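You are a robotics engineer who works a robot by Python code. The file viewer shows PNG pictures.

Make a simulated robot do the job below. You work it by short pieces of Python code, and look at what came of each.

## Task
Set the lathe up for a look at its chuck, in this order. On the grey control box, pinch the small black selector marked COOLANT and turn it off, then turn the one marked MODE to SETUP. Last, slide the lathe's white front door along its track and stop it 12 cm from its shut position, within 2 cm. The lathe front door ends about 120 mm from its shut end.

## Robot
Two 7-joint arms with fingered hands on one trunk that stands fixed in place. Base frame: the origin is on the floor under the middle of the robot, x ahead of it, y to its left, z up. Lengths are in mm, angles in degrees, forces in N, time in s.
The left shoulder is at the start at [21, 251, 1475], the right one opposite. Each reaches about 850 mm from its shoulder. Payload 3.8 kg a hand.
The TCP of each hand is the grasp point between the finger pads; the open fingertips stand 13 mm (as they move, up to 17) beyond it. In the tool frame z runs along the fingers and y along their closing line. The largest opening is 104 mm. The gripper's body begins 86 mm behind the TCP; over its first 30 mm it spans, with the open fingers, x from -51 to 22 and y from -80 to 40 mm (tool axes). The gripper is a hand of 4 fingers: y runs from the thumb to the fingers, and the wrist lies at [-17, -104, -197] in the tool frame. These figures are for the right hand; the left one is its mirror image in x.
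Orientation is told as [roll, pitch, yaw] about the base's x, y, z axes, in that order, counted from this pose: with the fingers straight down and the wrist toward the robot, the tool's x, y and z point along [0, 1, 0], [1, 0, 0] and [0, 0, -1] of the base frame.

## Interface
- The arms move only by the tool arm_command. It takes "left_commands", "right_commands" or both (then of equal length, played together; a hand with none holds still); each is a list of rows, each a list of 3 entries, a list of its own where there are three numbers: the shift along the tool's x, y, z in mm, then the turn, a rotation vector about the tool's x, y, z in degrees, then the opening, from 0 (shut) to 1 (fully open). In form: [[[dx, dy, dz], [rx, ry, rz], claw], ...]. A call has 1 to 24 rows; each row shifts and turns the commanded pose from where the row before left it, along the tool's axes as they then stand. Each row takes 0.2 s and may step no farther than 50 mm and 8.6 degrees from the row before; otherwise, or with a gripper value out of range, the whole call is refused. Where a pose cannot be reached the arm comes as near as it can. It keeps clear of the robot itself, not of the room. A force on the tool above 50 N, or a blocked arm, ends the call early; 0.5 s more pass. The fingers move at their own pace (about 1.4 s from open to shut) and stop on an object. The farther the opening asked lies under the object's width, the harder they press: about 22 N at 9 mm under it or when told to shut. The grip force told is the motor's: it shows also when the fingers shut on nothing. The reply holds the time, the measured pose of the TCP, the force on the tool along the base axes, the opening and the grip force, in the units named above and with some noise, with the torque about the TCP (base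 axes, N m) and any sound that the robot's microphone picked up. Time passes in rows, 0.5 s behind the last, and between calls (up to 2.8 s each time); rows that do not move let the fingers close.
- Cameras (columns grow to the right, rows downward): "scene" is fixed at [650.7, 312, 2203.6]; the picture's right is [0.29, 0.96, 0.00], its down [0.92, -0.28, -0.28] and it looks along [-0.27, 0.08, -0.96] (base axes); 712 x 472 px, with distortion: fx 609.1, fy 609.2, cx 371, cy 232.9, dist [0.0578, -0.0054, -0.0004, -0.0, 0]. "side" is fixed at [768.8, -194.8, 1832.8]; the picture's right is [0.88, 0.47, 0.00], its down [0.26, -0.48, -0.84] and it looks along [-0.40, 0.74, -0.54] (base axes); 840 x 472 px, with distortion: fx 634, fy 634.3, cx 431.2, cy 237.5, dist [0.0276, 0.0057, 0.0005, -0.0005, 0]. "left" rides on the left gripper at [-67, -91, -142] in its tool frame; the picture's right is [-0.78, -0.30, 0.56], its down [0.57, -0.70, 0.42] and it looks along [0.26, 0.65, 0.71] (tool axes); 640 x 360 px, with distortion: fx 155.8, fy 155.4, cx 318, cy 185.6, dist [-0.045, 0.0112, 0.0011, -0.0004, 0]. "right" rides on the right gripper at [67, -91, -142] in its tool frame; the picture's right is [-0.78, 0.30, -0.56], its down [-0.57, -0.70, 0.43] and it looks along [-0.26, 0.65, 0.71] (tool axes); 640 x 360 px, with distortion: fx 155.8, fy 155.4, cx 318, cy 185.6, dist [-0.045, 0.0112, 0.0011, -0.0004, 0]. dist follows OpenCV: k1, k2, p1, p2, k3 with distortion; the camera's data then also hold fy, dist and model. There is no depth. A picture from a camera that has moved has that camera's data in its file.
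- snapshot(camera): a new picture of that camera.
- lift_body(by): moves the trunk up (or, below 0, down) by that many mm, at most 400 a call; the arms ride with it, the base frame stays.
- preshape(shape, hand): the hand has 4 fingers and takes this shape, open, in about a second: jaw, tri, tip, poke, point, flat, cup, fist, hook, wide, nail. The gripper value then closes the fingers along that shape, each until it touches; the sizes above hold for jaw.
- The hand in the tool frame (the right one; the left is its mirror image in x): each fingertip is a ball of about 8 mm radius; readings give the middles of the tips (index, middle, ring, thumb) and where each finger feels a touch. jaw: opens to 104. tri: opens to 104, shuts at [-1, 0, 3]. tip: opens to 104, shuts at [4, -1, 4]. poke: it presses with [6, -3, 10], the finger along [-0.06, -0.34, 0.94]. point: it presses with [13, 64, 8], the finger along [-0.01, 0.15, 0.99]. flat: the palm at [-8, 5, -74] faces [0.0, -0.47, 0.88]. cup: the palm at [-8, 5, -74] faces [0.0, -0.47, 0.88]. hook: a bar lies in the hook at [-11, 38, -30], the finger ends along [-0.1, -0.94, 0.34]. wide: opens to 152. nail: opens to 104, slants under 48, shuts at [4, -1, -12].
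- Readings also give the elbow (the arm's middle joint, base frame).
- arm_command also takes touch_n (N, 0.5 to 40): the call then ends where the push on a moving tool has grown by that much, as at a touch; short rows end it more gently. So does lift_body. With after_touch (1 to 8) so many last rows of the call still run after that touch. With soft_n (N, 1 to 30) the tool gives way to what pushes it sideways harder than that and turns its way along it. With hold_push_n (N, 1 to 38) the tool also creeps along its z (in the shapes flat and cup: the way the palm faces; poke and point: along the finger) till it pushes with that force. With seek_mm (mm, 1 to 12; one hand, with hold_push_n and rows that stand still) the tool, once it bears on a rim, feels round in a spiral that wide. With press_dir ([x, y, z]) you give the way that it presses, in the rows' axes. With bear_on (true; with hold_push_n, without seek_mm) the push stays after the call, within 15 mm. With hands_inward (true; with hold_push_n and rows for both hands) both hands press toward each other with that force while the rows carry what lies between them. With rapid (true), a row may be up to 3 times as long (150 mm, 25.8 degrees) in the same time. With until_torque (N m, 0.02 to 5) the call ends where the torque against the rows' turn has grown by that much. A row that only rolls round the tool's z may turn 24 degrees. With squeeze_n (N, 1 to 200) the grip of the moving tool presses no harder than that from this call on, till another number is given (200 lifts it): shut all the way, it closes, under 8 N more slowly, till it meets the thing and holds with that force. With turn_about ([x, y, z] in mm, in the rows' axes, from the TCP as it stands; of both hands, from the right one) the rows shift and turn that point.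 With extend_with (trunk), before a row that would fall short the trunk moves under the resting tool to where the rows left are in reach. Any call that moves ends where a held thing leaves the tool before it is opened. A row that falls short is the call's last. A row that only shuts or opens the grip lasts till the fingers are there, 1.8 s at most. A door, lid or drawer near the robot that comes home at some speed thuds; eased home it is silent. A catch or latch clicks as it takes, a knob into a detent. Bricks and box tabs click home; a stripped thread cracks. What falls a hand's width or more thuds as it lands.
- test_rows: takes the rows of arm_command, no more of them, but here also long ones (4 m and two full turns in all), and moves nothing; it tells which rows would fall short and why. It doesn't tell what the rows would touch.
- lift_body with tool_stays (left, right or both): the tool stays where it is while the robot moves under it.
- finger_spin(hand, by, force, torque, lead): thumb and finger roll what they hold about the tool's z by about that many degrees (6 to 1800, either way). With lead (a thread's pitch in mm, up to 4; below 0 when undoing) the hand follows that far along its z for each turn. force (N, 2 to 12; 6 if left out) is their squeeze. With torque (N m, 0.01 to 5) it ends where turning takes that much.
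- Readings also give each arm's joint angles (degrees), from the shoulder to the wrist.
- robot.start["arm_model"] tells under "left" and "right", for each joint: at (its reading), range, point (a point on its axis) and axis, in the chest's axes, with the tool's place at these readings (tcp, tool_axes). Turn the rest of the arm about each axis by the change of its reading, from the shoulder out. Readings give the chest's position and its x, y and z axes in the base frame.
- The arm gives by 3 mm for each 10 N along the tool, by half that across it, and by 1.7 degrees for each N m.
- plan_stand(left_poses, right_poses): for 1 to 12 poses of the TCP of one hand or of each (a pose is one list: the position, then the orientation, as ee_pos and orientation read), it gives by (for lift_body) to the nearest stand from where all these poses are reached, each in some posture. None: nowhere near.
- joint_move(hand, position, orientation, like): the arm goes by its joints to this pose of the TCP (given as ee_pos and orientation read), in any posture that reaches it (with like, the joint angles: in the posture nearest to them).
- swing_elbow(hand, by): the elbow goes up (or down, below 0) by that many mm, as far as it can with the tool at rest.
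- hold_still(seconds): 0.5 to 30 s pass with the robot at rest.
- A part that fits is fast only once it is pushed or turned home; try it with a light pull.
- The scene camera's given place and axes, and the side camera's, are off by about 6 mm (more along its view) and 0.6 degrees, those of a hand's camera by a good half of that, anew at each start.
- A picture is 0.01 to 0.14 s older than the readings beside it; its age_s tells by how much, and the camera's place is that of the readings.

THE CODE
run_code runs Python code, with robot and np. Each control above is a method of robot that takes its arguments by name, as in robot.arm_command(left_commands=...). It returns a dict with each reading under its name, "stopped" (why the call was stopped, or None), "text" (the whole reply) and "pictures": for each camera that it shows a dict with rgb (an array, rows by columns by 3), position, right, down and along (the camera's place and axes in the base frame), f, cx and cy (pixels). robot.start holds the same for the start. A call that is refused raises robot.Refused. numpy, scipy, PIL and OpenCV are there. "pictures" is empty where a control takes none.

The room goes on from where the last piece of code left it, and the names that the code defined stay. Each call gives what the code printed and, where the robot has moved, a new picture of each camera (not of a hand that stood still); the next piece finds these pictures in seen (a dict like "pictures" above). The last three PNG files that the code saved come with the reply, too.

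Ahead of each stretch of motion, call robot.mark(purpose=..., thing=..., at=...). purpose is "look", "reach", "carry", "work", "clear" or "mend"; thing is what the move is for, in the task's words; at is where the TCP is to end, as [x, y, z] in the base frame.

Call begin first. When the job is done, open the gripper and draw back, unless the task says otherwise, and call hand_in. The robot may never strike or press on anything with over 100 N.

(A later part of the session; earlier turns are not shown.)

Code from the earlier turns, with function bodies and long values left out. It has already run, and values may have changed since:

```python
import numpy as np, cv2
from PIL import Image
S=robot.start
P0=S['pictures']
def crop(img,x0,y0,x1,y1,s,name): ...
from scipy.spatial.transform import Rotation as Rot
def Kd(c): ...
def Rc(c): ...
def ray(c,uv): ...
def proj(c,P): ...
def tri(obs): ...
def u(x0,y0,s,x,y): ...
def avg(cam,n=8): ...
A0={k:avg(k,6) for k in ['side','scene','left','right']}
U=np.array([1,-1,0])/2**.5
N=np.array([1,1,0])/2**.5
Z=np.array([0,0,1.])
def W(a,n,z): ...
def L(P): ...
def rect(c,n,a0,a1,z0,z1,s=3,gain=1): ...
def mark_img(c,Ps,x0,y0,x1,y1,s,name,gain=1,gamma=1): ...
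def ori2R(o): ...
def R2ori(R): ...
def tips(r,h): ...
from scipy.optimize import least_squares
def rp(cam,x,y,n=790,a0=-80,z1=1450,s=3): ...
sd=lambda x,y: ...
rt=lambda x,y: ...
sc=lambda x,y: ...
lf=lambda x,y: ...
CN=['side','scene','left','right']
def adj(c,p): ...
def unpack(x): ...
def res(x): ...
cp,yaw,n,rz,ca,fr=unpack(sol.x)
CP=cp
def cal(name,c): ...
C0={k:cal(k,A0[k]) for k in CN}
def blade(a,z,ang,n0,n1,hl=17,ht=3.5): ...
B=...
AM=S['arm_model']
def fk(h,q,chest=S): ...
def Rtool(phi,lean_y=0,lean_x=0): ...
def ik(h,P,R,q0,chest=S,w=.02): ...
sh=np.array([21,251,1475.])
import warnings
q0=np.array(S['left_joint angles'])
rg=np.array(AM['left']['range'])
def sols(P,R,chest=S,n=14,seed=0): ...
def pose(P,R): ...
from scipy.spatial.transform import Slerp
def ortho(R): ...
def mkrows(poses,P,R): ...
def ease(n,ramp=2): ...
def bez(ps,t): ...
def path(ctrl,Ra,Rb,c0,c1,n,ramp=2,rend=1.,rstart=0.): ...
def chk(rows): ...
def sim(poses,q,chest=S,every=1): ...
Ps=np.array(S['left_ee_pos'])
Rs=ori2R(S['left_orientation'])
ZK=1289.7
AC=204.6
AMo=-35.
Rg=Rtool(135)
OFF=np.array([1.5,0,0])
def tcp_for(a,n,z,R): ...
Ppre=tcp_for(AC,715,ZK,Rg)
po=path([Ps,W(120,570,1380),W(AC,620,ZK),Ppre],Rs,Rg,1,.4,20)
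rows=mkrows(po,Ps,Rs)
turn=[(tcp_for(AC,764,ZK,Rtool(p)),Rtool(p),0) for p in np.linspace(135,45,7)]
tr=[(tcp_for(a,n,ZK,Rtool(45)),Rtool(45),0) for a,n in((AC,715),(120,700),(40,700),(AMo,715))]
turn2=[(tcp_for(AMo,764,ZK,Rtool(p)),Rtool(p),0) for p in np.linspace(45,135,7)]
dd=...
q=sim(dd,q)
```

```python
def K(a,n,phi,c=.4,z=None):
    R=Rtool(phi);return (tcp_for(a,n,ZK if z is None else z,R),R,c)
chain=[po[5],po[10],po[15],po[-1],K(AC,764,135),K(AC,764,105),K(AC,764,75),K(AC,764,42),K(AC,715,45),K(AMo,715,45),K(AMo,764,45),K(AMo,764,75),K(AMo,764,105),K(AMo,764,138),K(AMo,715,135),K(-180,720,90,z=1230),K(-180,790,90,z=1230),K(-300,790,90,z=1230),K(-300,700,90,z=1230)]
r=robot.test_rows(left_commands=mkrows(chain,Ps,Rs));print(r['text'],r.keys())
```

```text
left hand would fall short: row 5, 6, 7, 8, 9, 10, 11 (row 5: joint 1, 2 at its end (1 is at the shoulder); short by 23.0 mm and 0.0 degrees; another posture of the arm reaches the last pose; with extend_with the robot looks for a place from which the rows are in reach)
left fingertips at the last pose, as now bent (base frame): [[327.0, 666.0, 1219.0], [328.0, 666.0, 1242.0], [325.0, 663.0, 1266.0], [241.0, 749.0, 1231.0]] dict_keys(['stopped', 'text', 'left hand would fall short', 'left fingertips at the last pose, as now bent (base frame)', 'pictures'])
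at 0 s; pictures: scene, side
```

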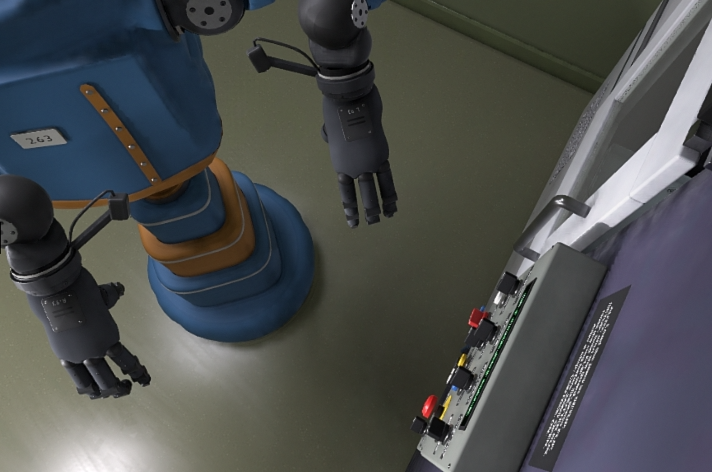

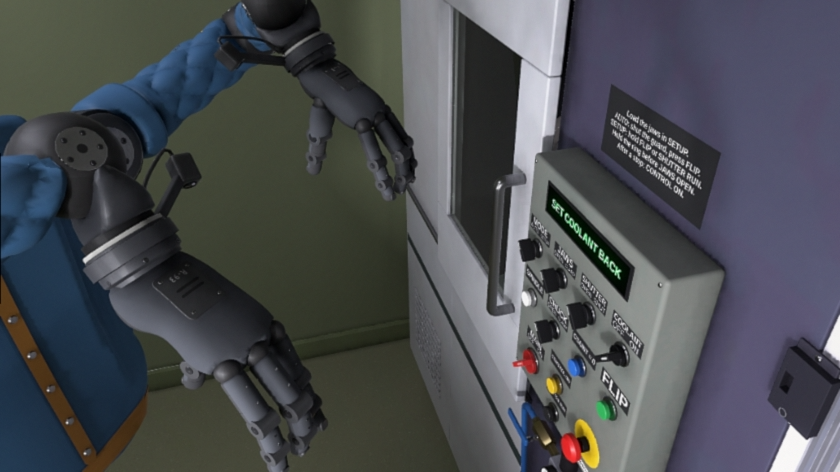

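```python
Ppre=tcp_for(AC,680,ZK,Rg)
def ikel(P,R,qi,ez,chest=S):
    def f(q):
        p,r,ps=fk('left',q,chest)
        return np.r_[p-P,3*Rot.from_matrix(ortho(r)@R.T).as_rotvec(degrees=True),.3*(ps[3][2]-ez)]
    s=least_squares(f,qi,bounds=(rg[:,0]+2,rg[:,1]-2));return s.x
for ez in (1300,1350,1400):
    q1=ikel(Ppre,Rg,np.array([51,38,-45,86,7,-61,-72.]),ez)
    print('ez',ez,q1.round())
    for t in np.linspace(0,1,9):
        p,r,ps=fk('left',q0+(q1-q0)*t)
        tp=p+np.array(S['left_fingertips'])@r.T
        print('   ',L(p).round(),p.round(),'maxn',(tp@N).max().round(),'elb',ps[3].round(),'wr',ps[5].round(),'cam',(p+r@[-67,-91,-142]).round())
    q=sim([K(AC,764,p) for p in np.linspace(135,45,7)]+[K(AC,715,45),K(80,700,45),K(AMo,715,45)]+[K(AMo,764,p) for p in np.linspace(45,135,4)]+dd,q1)
```

```text
12 [ -35.  764. 1288.] [-16.  65.   9. 110.  -3. -25. -32.] 0.0 elb [  13.  545. 1342.] wr [ 308.  495. 1332.]
13 [ -36.  764. 1289.] [ -0.  78. -10. 112.  17. -44. -59.] 0.0 elb [  50.  565. 1406.] wr [ 332.  471. 1374.]
14 [ -35.  715. 1290.] [ -4.  91. -16. 123.   8. -49. -37.] 0.0 elb [  49.  572. 1469.] wr [ 298.  435. 1375.]
15 [-100.  700. 1260.] [  2. 105. -49. 122. -45. -48.  36.] 0.0 elb [  38.  567. 1539.] wr [ 221.  491. 1315.]
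16 [-180.  720. 1230.] [ -3. 102. -60. 106. -73. -66.  80.] 0.0 elb [  38.  571. 1516.] wr [ 169.  571. 1247.]
17 [-180.  790. 1230.] [  1.  95. -54.  91. -80. -53.  88.] 0.0 elb [  39.  573. 1481.] wr [ 218.  621. 1247.]
18 [-240.  790. 1230.] [ -2.  98. -59.  85. -83. -60.  99.] 0.0 elb [  37.  572. 1496.] wr [ 176.  663. 1247.]
19 [-300.  790. 1230.] [ -5.  99. -65.  77. -86. -68. 109.] 0.0 elb [  36.  572. 1496.] wr [ 134.  706. 1247.]
20 [-300.  700. 1230.] [ -8. 106. -76.  97. -79. -83.  98.] 0.0 elb [  36.  568. 1535.] wr [  70.  642. 1247.]
ez 1350 [ 57.  45. -63. 103.   7. -74. -55.]
    [ -14.  508. 1466.] [ 349.  369. 1466.] maxn 575.0 elb [  30.  564. 1554.] wr [ 245.  386. 1662.] cam [ 258.  302. 1608.]
    [ -23.  564. 1437.] [ 382.  415. 1437.] maxn 629.0 elb [  39.  571. 1513.] wr [ 268.  418. 1629.] cam [ 279.  340. 1566.]
    [ -25.  610. 1400.] [ 414.  449. 1400.] maxn 672.0 elb [  55.  572. 1473.] wr [ 296.  437. 1589.] cam [ 301.  367. 1516.]
    [ -17.  647. 1360.] [ 446.  470. 1360.] maxn 704.0 elb [  77.  566. 1437.] wr [ 325.  440. 1545.] cam [ 324.  383. 1462.]
    [   3.  674. 1322.] [ 479.  474. 1322.] maxn 723.0 elb [ 104.  555. 1406.] wr [ 356.  426. 1502.] cam [ 346.  387. 1409.]
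    [  36.  692. 1293.] [ 515.  464. 1293.] maxn 730.0 elb [ 135.  538. 1381.] wr [ 386.  396. 1462.] cam [ 370.  381. 1364.]
    [  82.  700. 1276.] [ 553.  437. 1276.] maxn 725.0 elb [ 169.  515. 1363.] wr [ 412.  353. 1427.] cam [ 394.  367. 1329.]
    [ 138.  697. 1275.] [ 591.  395. 1275.] maxn 708.0 elb [ 203.  488. 1353.] wr [ 431.  300. 1398.] cam [ 419.  346. 1309.]
    [ 204.  680. 1289.] [ 625.  337. 1289.] maxn 685.0 elb [ 236.  457. 1350.] wr [ 442.  242. 1374.] cam [ 445.  315. 1306.]
0 [ 204.  764. 1289.] [ 60.  44. -62.  86.  11. -59. -61.] 0.0 elb [ 245.  455. 1363.] wr [ 501.  301. 1374.]
1 [ 204.  764. 1288.] [ 54.  45. -56.  88.   2. -51. -46.] 0.0 elb [ 227.  462. 1343.] wr [ 487.  315. 1355.]
2 [ 204.  764. 1288.] [ 46.  44. -48.  89. -11. -43. -31.] 0.0 elb [ 210.  459. 1317.] wr [ 477.  325. 1332.]
3 [ 205.  764. 1288.] [ 37.  40. -37.  88. -27. -35. -14.] 0.0 elb [ 195.  441. 1281.] wr [ 472.  330. 1305.]
4 [ 205.  764. 1288.] [ 30.  31. -24.  85. -49. -26.   5.] 0.0 elb [ 184.  404. 1242.] wr [ 472.  331. 1277.]
5 [ 205.  764. 1288.] [ 29.  29. -25.  80. -77. -29.  41.] 0.0 elb [ 185.  394. 1237.] wr [ 476.  326. 1251.]
6 [ 206.  764. 1289.] [ 32.  28. -30.  74. -91. -40.  68.] 0.0 elb [ 196.  387. 1240.] wr [ 486.  316. 1227.]
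7 [ 206.  715. 1289.] [ 25.  27. -29.  85. -87. -43.  59.] 0.0 elb [ 170.  382. 1220.] wr [ 451.  282. 1227.]
8 [  81.  700. 1289.] [  5.  42. -19. 104. -82. -45.  62.] 0.0 elb [  71.  459. 1233.] wr [ 353.  359. 1227.]
9 [ -34.  715. 1289.] [-16.  55.  -4. 108. -86. -47.  80.] 0.0 elb [  -4.  514. 1290.] wr [ 282.  451. 1227.]
10 [ -34.  764. 1289.] [ -7.  56.  -7.  98. -89. -43.  87.] 0.0 elb [  26.  515. 1290.] wr [ 317.  486. 1227.]
11 [ -35.  764. 1288.] [-13.  75. -11. 105. -65. -39.  59.] 0.0 elb [  30.  560. 1384.] wr [ 302.  500. 1277.]
12 [ -35.  764. 1288.] [-10.  89. -15. 110. -31. -33.  17.] 0.0 elb [  46.  572. 1455.] wr [ 308.  495. 1332.]
13 [ -36.  764. 1289.] [-34. 120.  -6. 112.  -7. -40.   7.] 0.0 elb [ 134.  530. 1591.] wr [ 332.  471. 1374.]
14 [ -35.  715. 1290.] [-29. 121. -10. 123.  -7. -48.   6.] 0.0 elb [ 125.  529. 1601.] wr [ 298.  435. 1375.]
15 [-100.  700. 1260.] [-19. 113. -36. 122. -45. -56.  45.] 0.0 elb [  79.  554. 1570.] wr [ 221.  491. 1315.]
16 [-180.  720. 1230.] [-22. 105. -46. 106. -69. -72.  82.] 0.0 elb [  64.  566. 1527.] wr [ 169.  571. 1247.]
17 [-180.  790. 1230.] [-20.  98. -36.  91. -77. -56.  89.] 0.0 elb [  52.  572. 1491.] wr [ 218.  621. 1247.]
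18 [-240.  790. 1230.] [-23. 101. -44.  85. -79. -65. 100.] 0.0 elb [  56.  570. 1505.] wr [ 176.  663. 1247.]
19 [-300.  790. 1230.] [-25. 101. -50.  77. -81. -72. 110.] 0.0 elb [  54.  571. 1502.] wr [ 134.  706. 1247.]
20 [-300.  700. 1230.] [-26. 108. -64.  97. -74. -88.  99.] 0.0 elb [  65.  565. 1536.] wr [  70.  642. 1247.]
ez 1400 [ 71.  48. -82. 103.  11. -72. -43.]
    [ -14.  508. 1466.] [ 349.  369. 1466.] maxn 575.0 elb [  30.  564. 1554.] wr [ 245.  386. 1662.] cam [ 258.  302. 1608.]
    [ -23.  562. 1434.] [ 381.  414. 1434.] maxn 628.0 elb [  38.  571. 1514.] wr [ 269.  419. 1627.] cam [ 281.  340. 1566.]
    [ -24.  605. 1393.] [ 411.  445. 1393.] maxn 669.0 elb [  54.  572. 1477.] wr [ 297.  436. 1585.] cam [ 304.  364. 1515.]
    [ -13.  639. 1351.] [ 443.  460. 1351.] maxn 697.0 elb [  78.  567. 1444.] wr [ 329.  436. 1541.] cam [ 327.  375. 1461.]
    [  11.  662. 1312.] [ 476.  461. 1312.] maxn 714.0 elb [ 108.  556. 1418.] wr [ 361.  418. 1498.] cam [ 349.  374. 1408.]
    [  46.  679. 1284.] [ 513.  447. 1284.] maxn 719.0 elb [ 142.  540. 1400.] wr [ 390.  385. 1460.] cam [ 372.  364. 1362.]
    [  92.  688. 1269.] [ 551.  421. 1269.] maxn 714.0 elb [ 178.  520. 1391.] wr [ 415.  340. 1426.] cam [ 395.  351. 1328.]
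    [ 145.  689. 1271.] [ 589.  385. 1271.] maxn 701.0 elb [ 214.  495. 1391.] wr [ 432.  290. 1398.] cam [ 419.  334. 1309.]
    [ 204.  680. 1289.] [ 625.  337. 1289.] maxn 685.0 elb [ 248.  468. 1400.] wr [ 442.  242. 1374.] cam [ 445.  315. 1306.]
0 [ 204.  764. 1289.] [ 73.  47. -82.  86.  15. -57. -49.] 0.0 elb [ 253.  465. 1407.] wr [ 501.  301. 1374.]
1 [ 204.  764. 1288.] [ 66.  49. -76.  88.   4. -50. -33.] 0.0 elb [ 237.  475. 1388.] wr [ 487.  315. 1355.]
2 [ 204.  764. 1288.] [ 59.  50. -69.  89. -11. -45. -15.] 0.0 elb [ 222.  478. 1364.] wr [ 477.  325. 1332.]
3 [ 205.  764. 1288.] [ 51.  48. -61.  88. -29. -42.   6.] 0.0 elb [ 211.  473. 1337.] wr [ 472.  330. 1305.]
4 [ 205.  764. 1288.] [ 45.  45. -56.  85. -48. -42.  29.] 0.0 elb [ 205.  461. 1314.] wr [ 472.  331. 1277.]
5 [ 205.  764. 1288.] [ 43.  42. -55.  80. -64. -47.  51.] 0.0 elb [ 207.  447. 1298.] wr [ 476.  326. 1251.]
6 [ 206.  764. 1289.] [ 42.  38. -55.  74. -74. -54.  71.] 0.0 elb [ 215.  428. 1287.] wr [ 486.  316. 1227.]
7 [ 206.  715. 1289.] [ 38.  39. -54.  85. -72. -60.  63.] 0.0 elb [ 198.  433. 1275.] wr [ 451.  282. 1227.]
8 [  81.  700. 1289.] [ 25.  60. -53. 104. -70. -67.  69.] 0.0 elb [ 114.  516. 1317.] wr [ 353.  359. 1227.]
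9 [ -34.  715. 1289.] [ 16.  79. -55. 108. -70. -74.  87.] 0.0 elb [  61.  561. 1396.] wr [ 282.  451. 1227.]
10 [ -34.  764. 1289.] [ 20.  76. -54.  98. -72. -67.  92.] 0.0 elb [  73.  556. 1385.] wr [ 317.  486. 1227.]
11 [ -35.  764. 1288.] [ 22.  85. -55. 105. -62. -49.  66.] 0.0 elb [  56.  569. 1433.] wr [ 302.  500. 1277.]
12 [ -35.  764. 1288.] [ 26.  89. -52. 110. -32. -34.  19.] 0.0 elb [  49.  572. 1460.] wr [ 308.  495. 1332.]
13 [ -36.  764. 1289.] [ 36.  87. -52. 112.  13. -42. -46.] 0.0 elb [  61.  570. 1452.] wr [ 332.  471. 1374.]
14 [ -35.  715. 1290.] [ 34.  90. -54. 123.   8. -49. -38.] 0.0 elb [  48.  572. 1467.] wr [ 298.  435. 1375.]
15 [-100.  700. 1260.] [ 34. 101. -75. 122. -43. -42.  27.] 0.0 elb [   8.  572. 1508.] wr [ 221.  491. 1315.]
16 [-180.  720. 1230.] [ 28. 100. -86. 106. -76. -60.  78.] 0.0 elb [  10.  572. 1501.] wr [ 169.  571. 1247.]
17 [-180.  790. 1230.] [ 31.  94. -81.  91. -82. -50.  88.] 0.0 elb [  28.  573. 1473.] wr [ 218.  621. 1247.]
18 [-240.  790. 1230.] [ 28.  97. -85.  85. -88. -56.  99.] 0.0 elb [  19.  573. 1485.] wr [ 176.  663. 1247.]
19 [-300.  790. 1230.] [ 25.  98. -89.  77. -91. -63. 109.] 0.0 elb [  16.  573. 1488.] wr [ 134.  706. 1247.]
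20 [-300.  700. 1230.] [ 23. 105. -98.  97. -86. -74.  97.] 0.0 elb [  -5.  568. 1527.] wr [  70.  642. 1247.]
at 0 s; pictures: none, as the robot has not moved
```

```python
rest=[K(AC,764,135),K(AC,764,90),K(AC,764,42),K(AC,715,45),K(AMo,715,45),K(AMo,764,45),K(AMo,764,90),K(AMo,764,138),K(AMo,715,135),K(-180,720,90,z=1230),K(-180,790,90,z=1230),K(-300,790,90,z=1230),K(-300,700,90,z=1230)]
Ppre=tcp_for(AC,715,ZK,Rg)
def rotbez(Rs_,t):
    Rs_=[Rot.from_matrix(r) for r in Rs_]
    while len(Rs_)>1: Rs_=[a*Rot.from_rotvec(t*(a.inv()*b).as_rotvec()) for a,b in zip(Rs_[:-1],Rs_[1:])]
    return Rs_[0].as_matrix()
cands={}
for nm,ctrl,Rm in (
 ('a',[Ps,W(-20,640,1330),W(120,640,1270),W(AC,640,ZK),Ppre],[Rs,Rg]),
 ('b',[Ps,W(-20,640,1330),W(120,640,1270),W(AC,640,ZK),Ppre],[Rs,Rtool(90),Rg]),
 ('c',[Ps,W(-40,640,1280),W(0,680,1200),W(AC,640,1260),Ppre],[Rs,Rtool(90),Rg]),
 ('d',[Ps,W(-20,640,1330),W(120,640,1270),W(AC,640,ZK),Ppre],[Rs,Rtool(45),Rg]),
 ('e',[Ps,W(-40,640,1280),W(0,680,1200),W(AC,640,1260),Ppre],[Rs,Rtool(45),Rg]),
 ('f',[Ps,W(-40,640,1280),W(0,680,1200),W(AC,640,1260),Ppre],[Rs,Rg]),
 ):
    cands[nm]=(ctrl,Rm)
    ap=[(bez(ctrl,t),rotbez(Rm,t),.4) for t in np.linspace(0,1,11)[1:]]
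    r=robot.test_rows(left_commands=mkrows(ap+rest,Ps,Rs));print(nm,r['text'].split('\n')[0])
    q=sim(ap,q0,every=3)
```

```text
a left hand would fall short: row 11, 12, 13, 14, 15, 16 (row 11: joint 1, 2 at its end (1 is at the shoulder); short by 12.0 mm and 0.0 degrees; another posture of the arm reaches the last pose; with extend_with the robot looks for a place from which the rows are in reach)
0 [  -9.  556. 1414.] [  5. 102.  16. 127.  86. -73.  32.] 0.0 elb [  43.  563. 1554.] wr [ 284.  395. 1612.]
3 [  69.  625. 1319.] [-35. 128.  24. 120.  59. -52.  33.] 0.0 elb [ 164.  495. 1631.] wr [ 375.  330. 1499.]
6 [ 163.  657. 1289.] [-57. 145.  34. 107.  42. -57.  21.] 0.0 elb [ 264.  421. 1604.] wr [ 433.  251. 1426.]
9 [ 204.  715. 1289.] [-64. 145.  33.  98.  23. -51.  -4.] 10.2 elb [ 278.  421. 1572.] wr [ 461.  278. 1384.]
b left hand would fall short: row 11, 12, 13, 14, 15, 16, 17 (row 11: joint 1, 2 at its end (1 is at the shoulder); short by 26.0 mm and 0.0 degrees; another posture of the arm reaches the last pose; with extend_with the robot looks for a place from which the rows are in reach)
0 [  -9.  556. 1414.] [  9.  98.  14. 134.  74. -76.  35.] 0.0 elb [  41.  568. 1531.] wr [ 261.  376. 1597.]
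3 [  69.  625. 1319.] [-41. 124.  22. 132.  17. -66.  50.] 0.0 elb [ 166.  512. 1598.] wr [ 316.  313. 1433.]
6 [ 163.  657. 1289.] [-60. 145.  26. 115.   8. -67.  36.] 0.0 elb [ 269.  424. 1588.] wr [ 387.  266. 1363.]
9 [ 204.  715. 1289.] [-64. 145.  33.  98.  23. -51.  -4.] 10.2 elb [ 278.  421. 1572.] wr [ 461.  278. 1384.]
c every row is in reach
0 [ -21.  558. 1396.] [  6.  86.  20. 136.  69. -85.  30.] 0.0 elb [  50.  572. 1463.] wr [ 254.  386. 1579.]
3 [  21.  639. 1273.] [  6.  68. -14. 133.   8. -68.  -0.] 0.0 elb [  62.  545. 1349.] wr [ 292.  357. 1387.]
6 [ 130.  668. 1254.] [ 27.  50. -38. 115.  -8. -63. -33.] 0.0 elb [ 142.  486. 1290.] wr [ 371.  297. 1329.]
9 [ 204.  715. 1289.] [ 50.  41. -50.  97.   5. -69. -65.] 0.0 elb [ 231.  443. 1322.] wr [ 467.  266. 1374.]
d every row is in reach
0 [  -9.  556. 1414.] [  8.  86.  20. 138.  66. -84.  40.] 0.0 elb [  50.  572. 1469.] wr [ 245.  377. 1585.]
3 [  69.  625. 1319.] [ 18.  62. -25. 135.  -6. -73.  21.] 0.0 elb [  96.  529. 1330.] wr [ 296.  316. 1396.]
6 [ 163.  657. 1289.] [ 34.  50. -46. 115. -20. -62.  -9.] 0.0 elb [ 161.  483. 1300.] wr [ 374.  275. 1332.]
9 [ 204.  715. 1289.] [ 57.  44. -61.  97.   8. -68. -58.] 0.0 elb [ 237.  457. 1351.] wr [ 467.  266. 1374.]
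e every row is in reach
0 [ -21.  558. 1396.] [  1.  78.  27. 139.  62. -88.  35.] 0.0 elb [  48.  568. 1424.] wr [ 238.  387. 1567.]
3 [  21.  639. 1273.] [ -8.  58.  -4. 133. -11. -60.  20.] 0.0 elb [  25.  523. 1302.] wr [ 272.  360. 1350.]
6 [ 130.  668. 1254.] [ 18.  48. -32. 115. -24. -53. -12.] 0.0 elb [ 115.  478. 1266.] wr [ 358.  306. 1297.]
9 [ 204.  715. 1289.] [ 50.  41. -51.  97.   5. -69. -65.] 0.0 elb [ 231.  444. 1324.] wr [ 467.  266. 1374.]
f left hand would fall short: row 11, 12, 13, 14, 15, 16 (row 11: joint 1, 2 at its end (1 is at the shoulder); short by 12.0 mm and 0.0 degrees; another posture of the arm reaches the last pose; with extend_with the robot looks for a place from which the rows are in reach)
0 [ -21.  558. 1396.] [ 10.  93.  14. 129.  80. -80.  30.] 0.0 elb [  46.  571. 1502.] wr [ 277.  405. 1594.]
3 [  21.  639. 1273.] [-36. 117.  19. 122.  48. -51.  31.] 0.0 elb [ 134.  533. 1585.] wr [ 351.  374. 1453.]
6 [ 130.  668. 1254.] [-57. 144.  26. 110.  34. -54.  29.] 0.0 elb [ 261.  429. 1600.] wr [ 417.  282. 1391.]
9 [ 204.  715. 1289.] [-64. 145.  33.  98.  23. -51.  -4.] 10.2 elb [ 278.  421. 1572.] wr [ 461.  278. 1384.]
at 0 s; pictures: scene, side
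```

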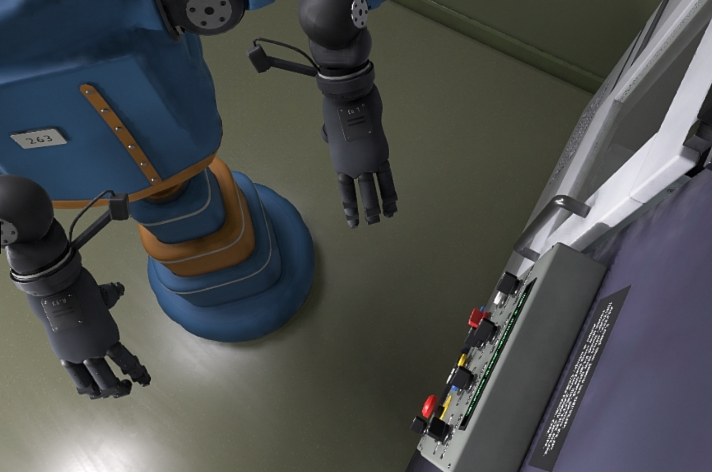

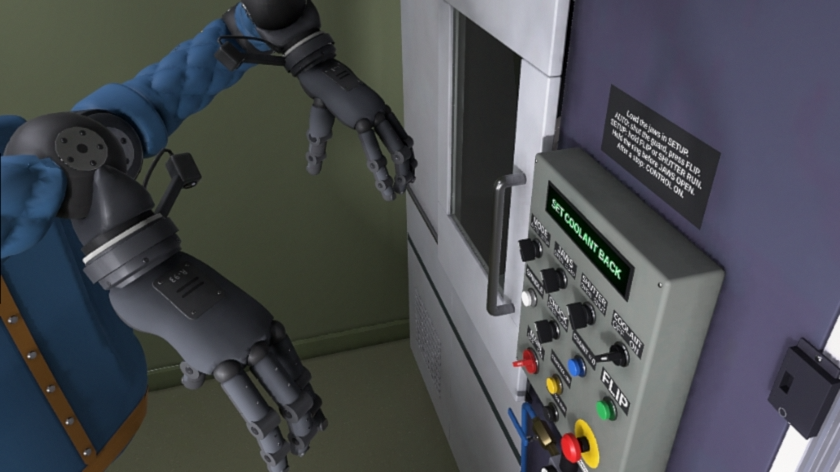

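```python
def timed(fn,c0,c1,vmax=40,wmax=8.0,ramp=2,n=None):
    ts=np.linspace(0,1,201);ps=[fn(t) for t in ts]
    ds=[max(np.linalg.norm(b[0]-a[0])/vmax,np.linalg.norm(Rot.from_matrix(a[1].T@b[1]).as_rotvec(degrees=True))/wmax)+1e-9 for a,b in zip(ps[:-1],ps[1:])]
    s=np.r_[0,np.cumsum(ds)]
    if n is None: n=int(np.ceil(s[-1]))+ramp
    out=[]
    for e in ease(n,ramp):
        t=float(np.interp(e*s[-1],s,ts));p,r=fn(min(t,1.));out.append((p,r,c0+(c1-c0)*min(1,e/.8)))
    return out
ctrl=[Ps,W(-25,640,1320),W(100,645,1260),W(AC,640,1285),Ppre];Rm=[Rs,Rtool(50),Rg]
ap=timed(lambda t:(bez(ctrl,t),rotbez(Rm,t)),1,.38)
rows=mkrows(ap,Ps,Rs);print(len(rows),chk(rows))
t1=robot.test_rows(left_commands=rows)['text'];print(t1)
t2=robot.test_rows(left_commands=mkrows(ap[1:-1:2]+ap[-1:]+rest,Ps,Rs))['text'];print(t2)
def show(r):
    print('stopped',r['stopped'],'t',r['time'])
    R=ori2R(r['left_orientation']);y=R[:,1]
    print('L',L(r['left_ee_pos']).round(1),'phi',np.degrees(np.arctan2(y@U,y@Z)).round(1),'z',L(R[:,2]).round(3),'F',L(r['left_ft_force']).round(1),'T',L(r['left_wrist_torque']).round(2),'w',r['left_width'],'g',r['left_gripper_force'])
    print('\n'.join(l for l in r['text'].split('\n') if not l.startswith('right_')))
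if t1.startswith('every') and t2.startswith('every'):
    robot.mark(purpose='reach',thing='COOLANT selector',at=[float(x) for x in tcp_for(AC,764,ZK,Rg)])
    r=robot.arm_command(left_commands=rows);show(r);r1=r
```

```text
20 (np.float64(30.714796272972677), np.float64(7.909948311279402))
every row is in reach
left fingertips at the last pose, as now bent (base frame): [[675.0, 339.0, 1242.0], [687.0, 327.0, 1257.0], [696.0, 313.0, 1274.0], [620.0, 391.0, 1334.0]]
every row is in reach
left fingertips at the last pose, as now bent (base frame): [[327.0, 666.0, 1219.0], [328.0, 666.0, 1242.0], [325.0, 663.0, 1266.0], [241.0, 749.0, 1231.0]]
stopped None t 5.3
L [ 203.9  714.7 1293.1] phi 135.3 z [-0.  1.  0.] F [-0.4  0.1  0.5] T [-0.01  0.01 -0.01] w 39.7 g 0.0
time: 5.3
left_ee_pos: [649.5, 361.2, 1293.1]
left_orientation: [90.1, 45.3, -44.9]
left_ft_force: [-0.2, 0.4, 0.5]
left_wrist_torque: [0.0, 0.01, -0.01]
left_width: 39.7
left_gripper_force: 0.0
left_shape: jaw
left_fingertips: [[-9.6, 27.1, 3.8], [10.9, 28.4, 3.6], [31.3, 27.9, 0.3], [-0.1, -27.6, 3.4]]
left_joint angles: [56.7, 44.5, -60.0, 98.5, 8.0, -69.8, -58.5]
left_elbow: [236.1, 459.3, 1351.7]
left joints allow a turn about the tool's z of: [160.0, -210.0]
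trunk travel left (down, up): [-625.0, 131.0]
chest position: [6.6, 0.6, 1475.0]
chest axes: [[1.0, 0.0, -0.0068], [0.0, 1.0, -0.001], [0.0068, 0.001, 1.0]]
at 5 s; pictures: scene, left, side
```

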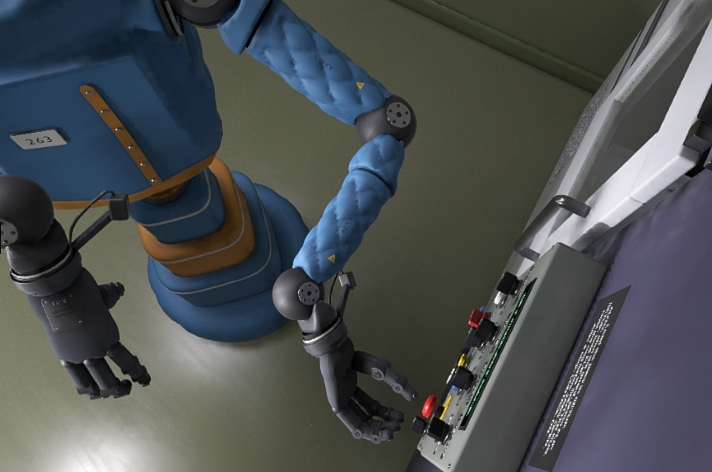

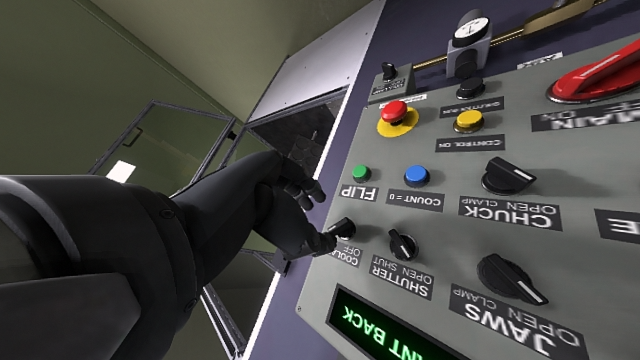

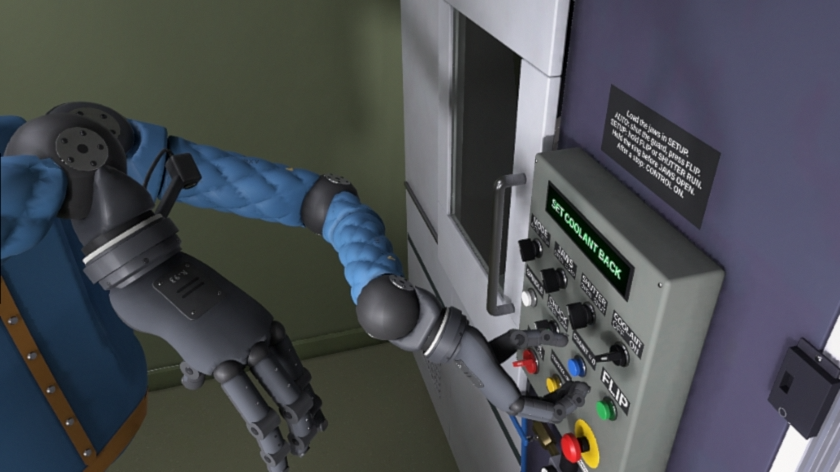

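```python
A1={k:avg(k,8) for k in ['left','side','scene','right']}
print(A1['left']['position'],seen['left']['position'], np.array(r1['left_ee_pos'])+ori2R(r1['left_orientation'])@[-67,-91,-142])
print(fk('left',r1['left_joint angles'],r1)[0],r1['left_ee_pos'])
Image.fromarray(rect(cal('left',A1['left']),789.4,-80,270,1040,1450,gain=1.2)).save('a.png')
T1=tips(r1,'left')
i1=mark_img(cal('side',A1['side']),T1,490,300,650,440,5,'b.png',gamma=.6)
i2=mark_img(cal('scene',A1['scene']),T1,320,332,480,472,5,'b.png',gamma=.6)
Image.fromarray(np.hstack([i1,i2])).save('b.png')
B=np.vstack([blade(AC,ZK,45,779.5,760,16,3),blade(124.8,ZK,-45,779.5,760,16,3),T1])
mark_img(cal('left',A1['left']),B,270,160,440,290,7,'c.png',gamma=.6);
```

```text
[ 468.1  340.5 1308.7] [ 468.1  340.5 1308.7] [ 470.15  339.62 1310.48]
[ 645.96  357.64 1296.2 ] [649.5, 361.2, 1293.1]
at 5 s; pictures: a.png, b.png, c.png
```

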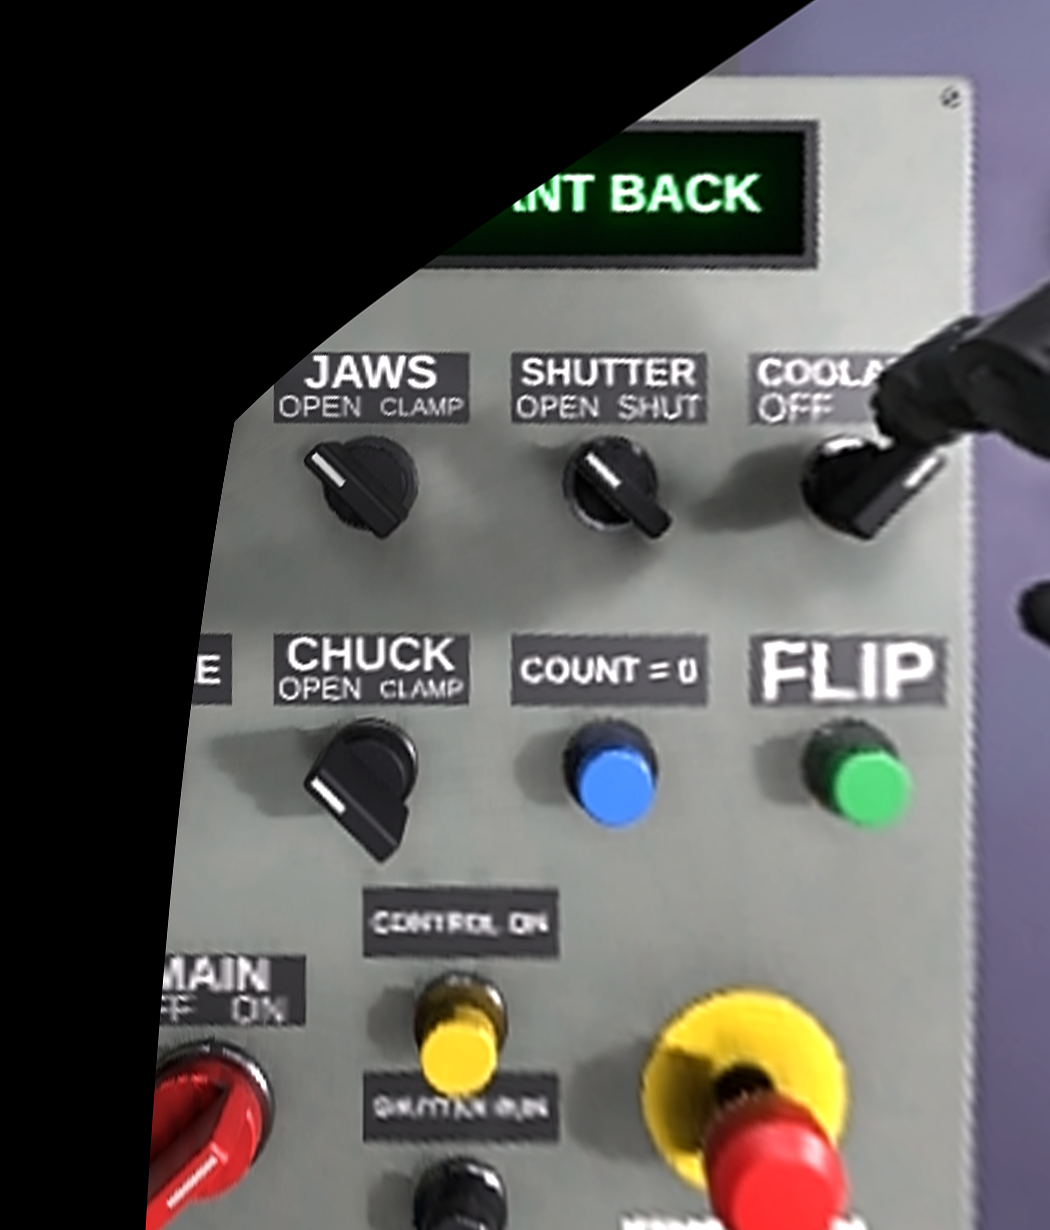

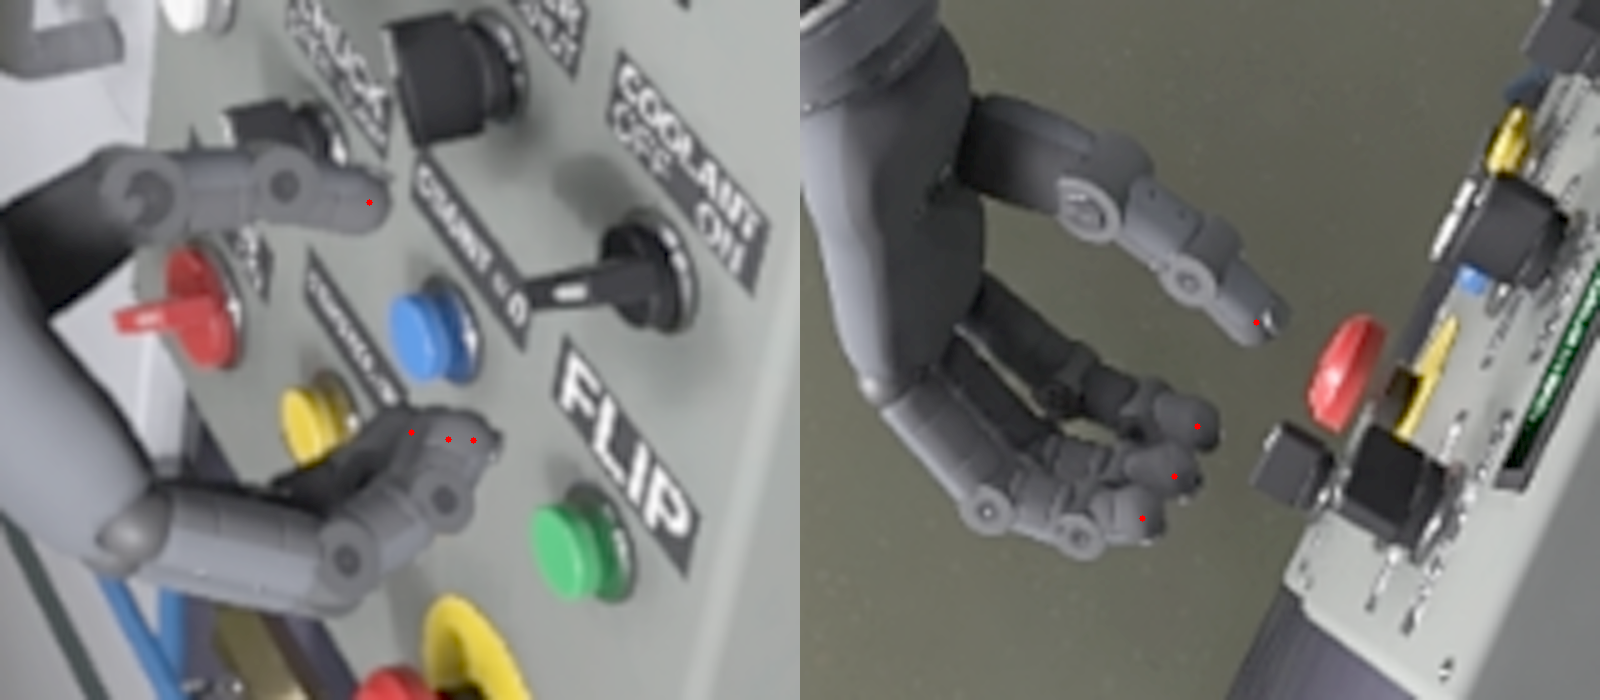

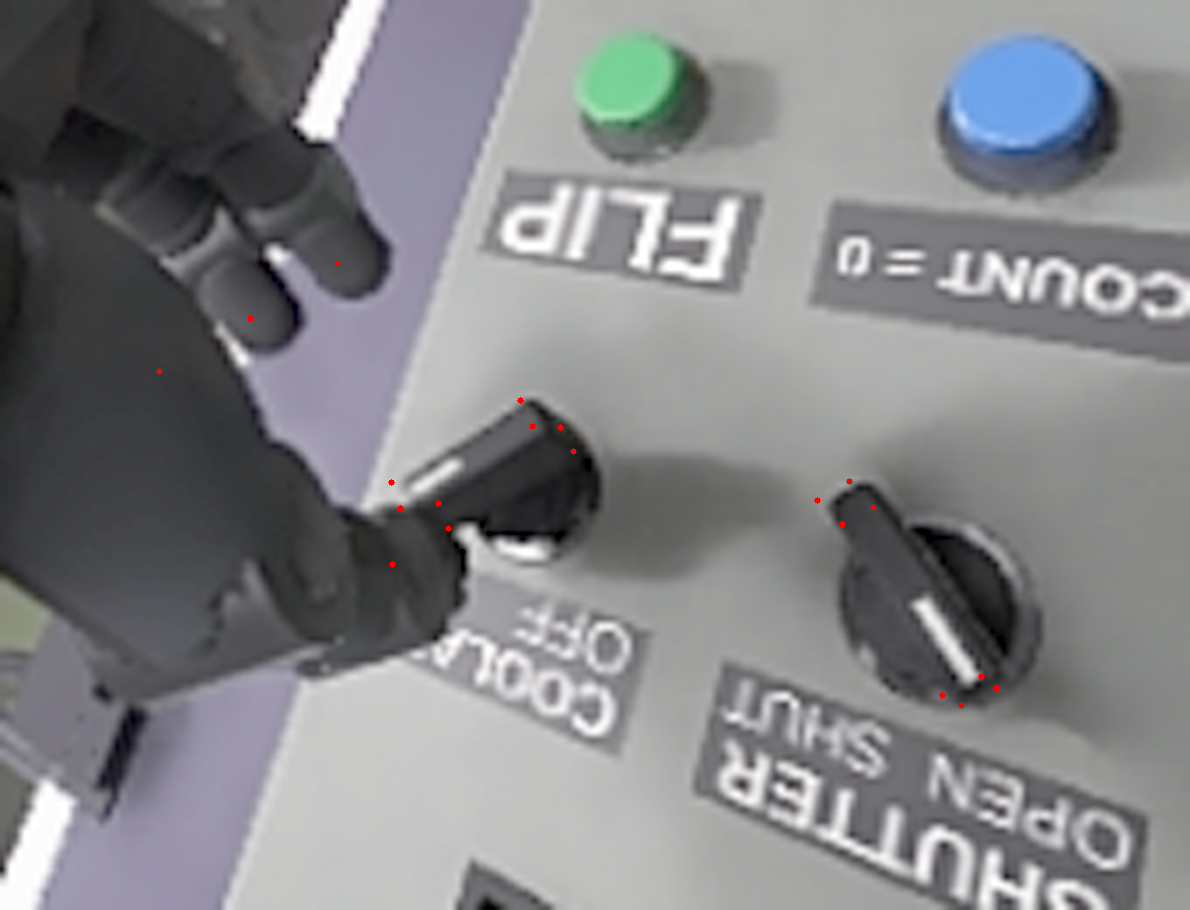

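```python
print(r1['pictures'].keys())
for k,c in r1['pictures'].items():
    if k=='left': print(c['position'],Rc(c))
print(A1['left']['position'],Rc(A1['left']))
c=P0['left'];Rct=Rs.T@Rc(c).T;pct=Rs.T@(c['position']-Ps);print(pct,Rct.T)
def cam2tool(c):
    R=ortho(Rc(c).T@Rct.T);return c['position']-R@pct,R
def phi_of(R): return np.degrees(np.arctan2(R[:,1]@U,R[:,1]@Z))
p,R=cam2tool(A1['left']);print(L(p),phi_of(R),L(R[:,2])*57.3,L(Ppre))
```

```text
dict_keys([])
[ 468.1  340.5 1308.7] [[-0.14  0.93 -0.33]
 [ 0.24  0.36  0.9 ]
 [ 0.96  0.05 -0.27]]
[ -67.09  -91.37 -142.62] [[-0.78 -0.3   0.56]
 [ 0.57 -0.7   0.42]
 [ 0.26  0.65  0.71]]
[ 202.13  714.46 1291.19] 135.23328455415904 [-0.03 57.3   0.04] [ 203.54  715.   1288.64]
at 5 s; pictures: none, as the robot has not moved
```

```python
Rcmd=Rg.copy()
def lin(dL,R,n,c,ramp=1):
    d=R.T@W(*dL);e=np.diff(np.r_[0,ease(n,ramp)])
    cs=c if hasattr(c,'__len__') else [c]*n
    return [[[float(x) for x in d*k],[0,0,0],float(ci)] for k,ci in zip(e,cs)]
rows=lin((0.2,50,-3.2),Rcmd,5,[.36,.33,.3,.28,.28])
r=robot.arm_command(left_commands=rows);show(r);r2=r
c=robot.snapshot(camera='left')['pictures']['left'];p,R=cam2tool(c);print(L(p),phi_of(R))
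A2={k:avg(k,4) for k in ['left','side','scene']}
T2=tips(r2,'left')
B=np.vstack([blade(AC,ZK,45,779.5,760,16,3),T2])
i1=mark_img(cal('side',A2['side']),B,540,300,660,420,6,'b.png',gamma=.6)
i2=mark_img(cal('scene',A2['scene']),B,360,352,480,472,6,'b.png',gamma=.6)
Image.fromarray(np.hstack([i1,i2])).save('b.png')
mark_img(cal('left',A2['left']),B,260,160,400,290,7,'c.png',gamma=.6);
```

```text
stopped None t 6.5
L [ 204.   762.9 1289.1] phi 135.2 z [-0.  1.  0.] F [0.1 0.4 0.3] T [0.04 0.02 0.01] w 29.5 g 0.0
time: 6.5
left_ee_pos: [683.7, 395.2, 1289.1]
left_orientation: [90.1, 45.2, -44.8]
left_ft_force: [0.4, 0.2, 0.3]
left_wrist_torque: [0.04, -0.01, 0.01]
left_width: 29.5
left_gripper_force: 0.0
left_shape: jaw
left_fingertips: [[-9.1, 22.2, 4.1], [10.9, 21.4, 4.6], [31.2, 22.3, -0.2], [0.3, -22.6, 3.3]]
left_joint angles: [58.7, 43.7, -59.5, 87.8, 10.5, -61.1, -62.1]
left_elbow: [245.0, 454.6, 1357.8]
left joints allow a turn about the tool's z of: [110.0, -70.0]
trunk travel left (down, up): [-625.0, 131.0]
chest position: [6.9, 0.8, 1475.0]
chest axes: [[1.0, 0.0, -0.007], [0.0, 1.0, -0.0012], [0.007, 0.0012, 1.0]]
[ 203.4   764.94 1288.91] 135.1624621070771
at 7 s; pictures: scene, left, side, b.png, c.png
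```

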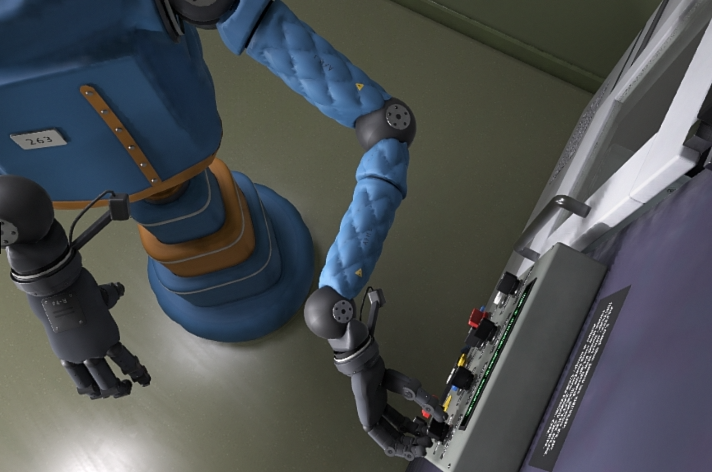

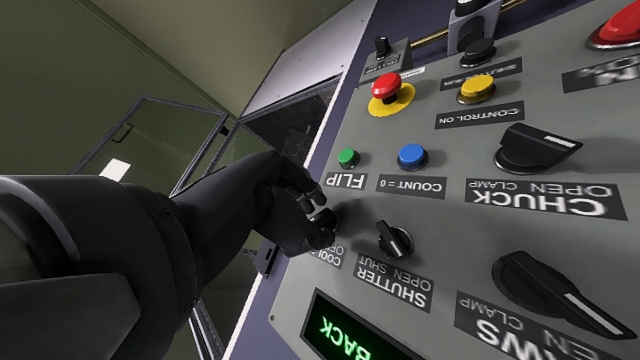

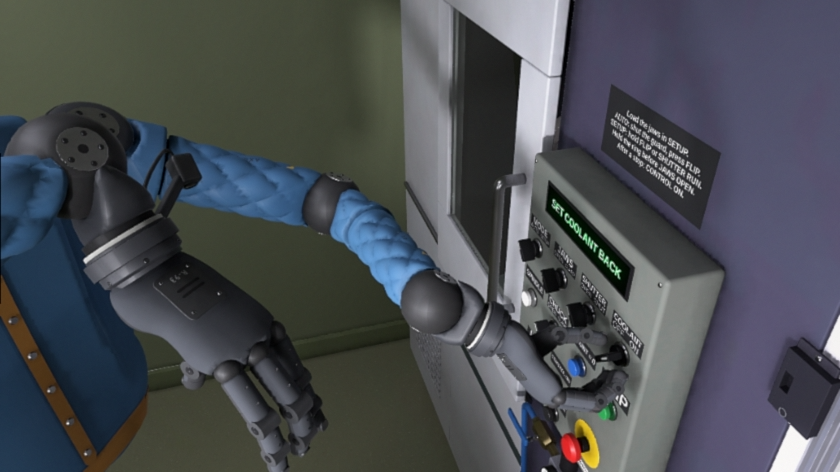

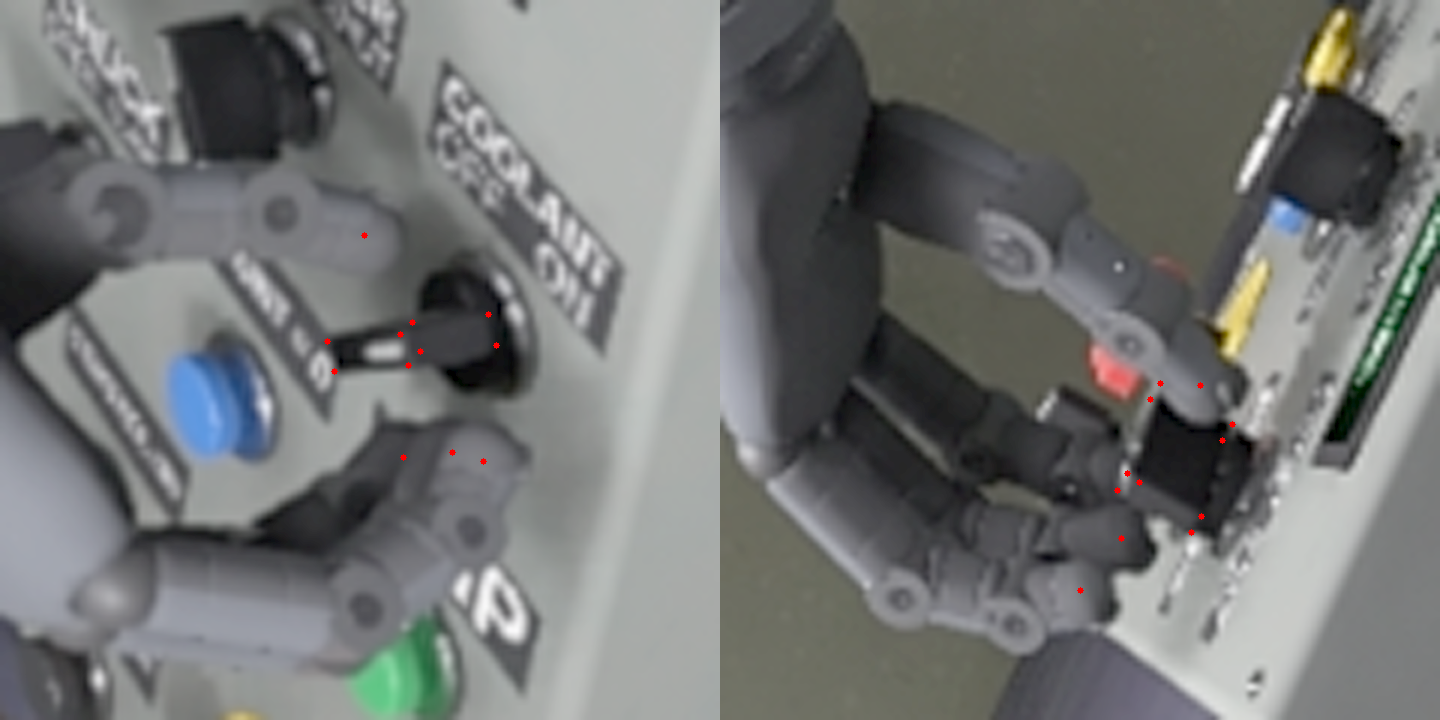

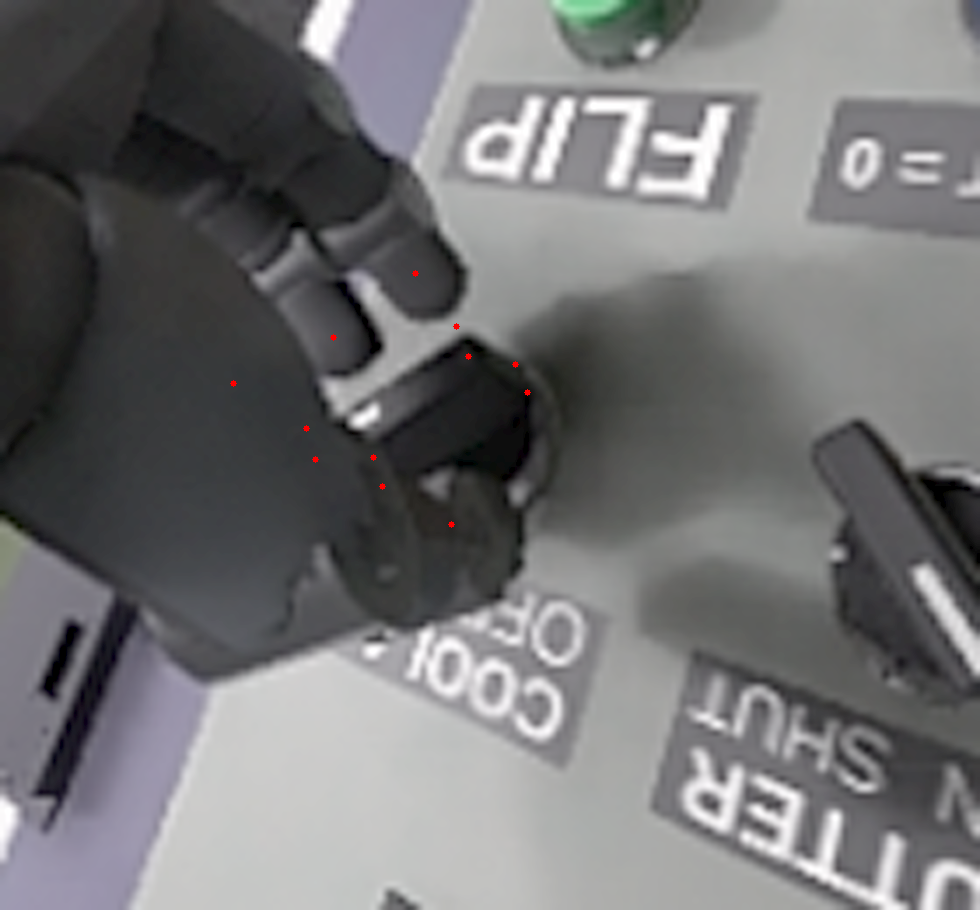

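```python
def turnrows(ang,n,c=0,ramp=1):
    e=np.diff(np.r_[0,ease(n,ramp)])
    return [[[0,0,0],[0,0,float(ang*k)],c] for k in e]
for ang in(-80,-90,-100):
    print(ang,robot.test_rows(left_commands=turnrows(ang,14))['text'])
q=sim([K(AC,765,p) for p in np.linspace(135,40,12)],np.array(r2['left_joint angles']),r2)
```

```text
-80 every row is in reach
left fingertips at the last pose, as now bent (base frame): [[704.0, 382.0, 1294.0], [696.0, 390.0, 1310.0], [685.0, 395.0, 1327.0], [673.0, 411.0, 1276.0]]
-90 every row is in reach
left fingertips at the last pose, as now bent (base frame): [[703.0, 382.0, 1298.0], [693.0, 392.0, 1312.0], [680.0, 400.0, 1326.0], [675.0, 409.0, 1272.0]]
-100 every row is in reach
left fingertips at the last pose, as now bent (base frame): [[701.0, 384.0, 1302.0], [690.0, 395.0, 1313.0], [675.0, 404.0, 1325.0], [677.0, 407.0, 1270.0]]
0 [ 204.  765. 1289.] [ 59.  44. -59.  87.  11. -60. -62.] 0.0 elb [ 245.  454. 1357.] wr [ 502.  302. 1374.]
1 [ 204.  765. 1288.] [ 55.  45. -56.  88.   6. -55. -54.] 0.0 elb [ 234.  458. 1347.] wr [ 494.  310. 1364.]
2 [ 204.  765. 1288.] [ 51.  45. -53.  89.   0. -50. -46.] 0.0 elb [ 224.  461. 1334.] wr [ 486.  318. 1352.]
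3 [ 204.  765. 1288.] [ 46.  44. -48.  89.  -7. -45. -37.] 0.0 elb [ 214.  459. 1319.] wr [ 480.  324. 1338.]
4 [ 204.  765. 1288.] [ 41.  43. -43.  89. -15. -40. -28.] 0.0 elb [ 205.  453. 1302.] wr [ 476.  328. 1324.]
5 [ 205.  765. 1288.] [ 37.  40. -36.  88. -25. -36. -19.] 0.0 elb [ 197.  441. 1281.] wr [ 473.  331. 1308.]
6 [ 205.  765. 1288.] [ 32.  35. -29.  87. -36. -30.  -9.] 0.0 elb [ 189.  422. 1258.] wr [ 472.  332. 1293.]
7 [ 205.  765. 1288.] [ 28.  28. -20.  85. -49. -24.   1.] 0.0 elb [ 183.  394. 1234.] wr [ 472.  331. 1277.]
8 [ 205.  765. 1288.] [ 26.  22. -13.  82. -68. -19.  19.] 0.0 elb [ 181.  363. 1217.] wr [ 475.  329. 1261.]
9 [ 205.  765. 1288.] [ 27.  23. -17.  79. -86. -25.  46.] 0.0 elb [ 184.  369. 1221.] wr [ 479.  325. 1246.]
10 [ 206.  765. 1289.] [ 29.  24. -21.  76. -95. -32.  63.] 0.0 elb [ 189.  371. 1226.] wr [ 484.  320. 1232.]
11 [ 206.  765. 1289.] [  30.   24.  -24.   72. -100.  -39.   76.] 0.0 elb [ 197.  367. 1229.] wr [ 491.  313. 1220.]
at 7 s; pictures: scene, side
```

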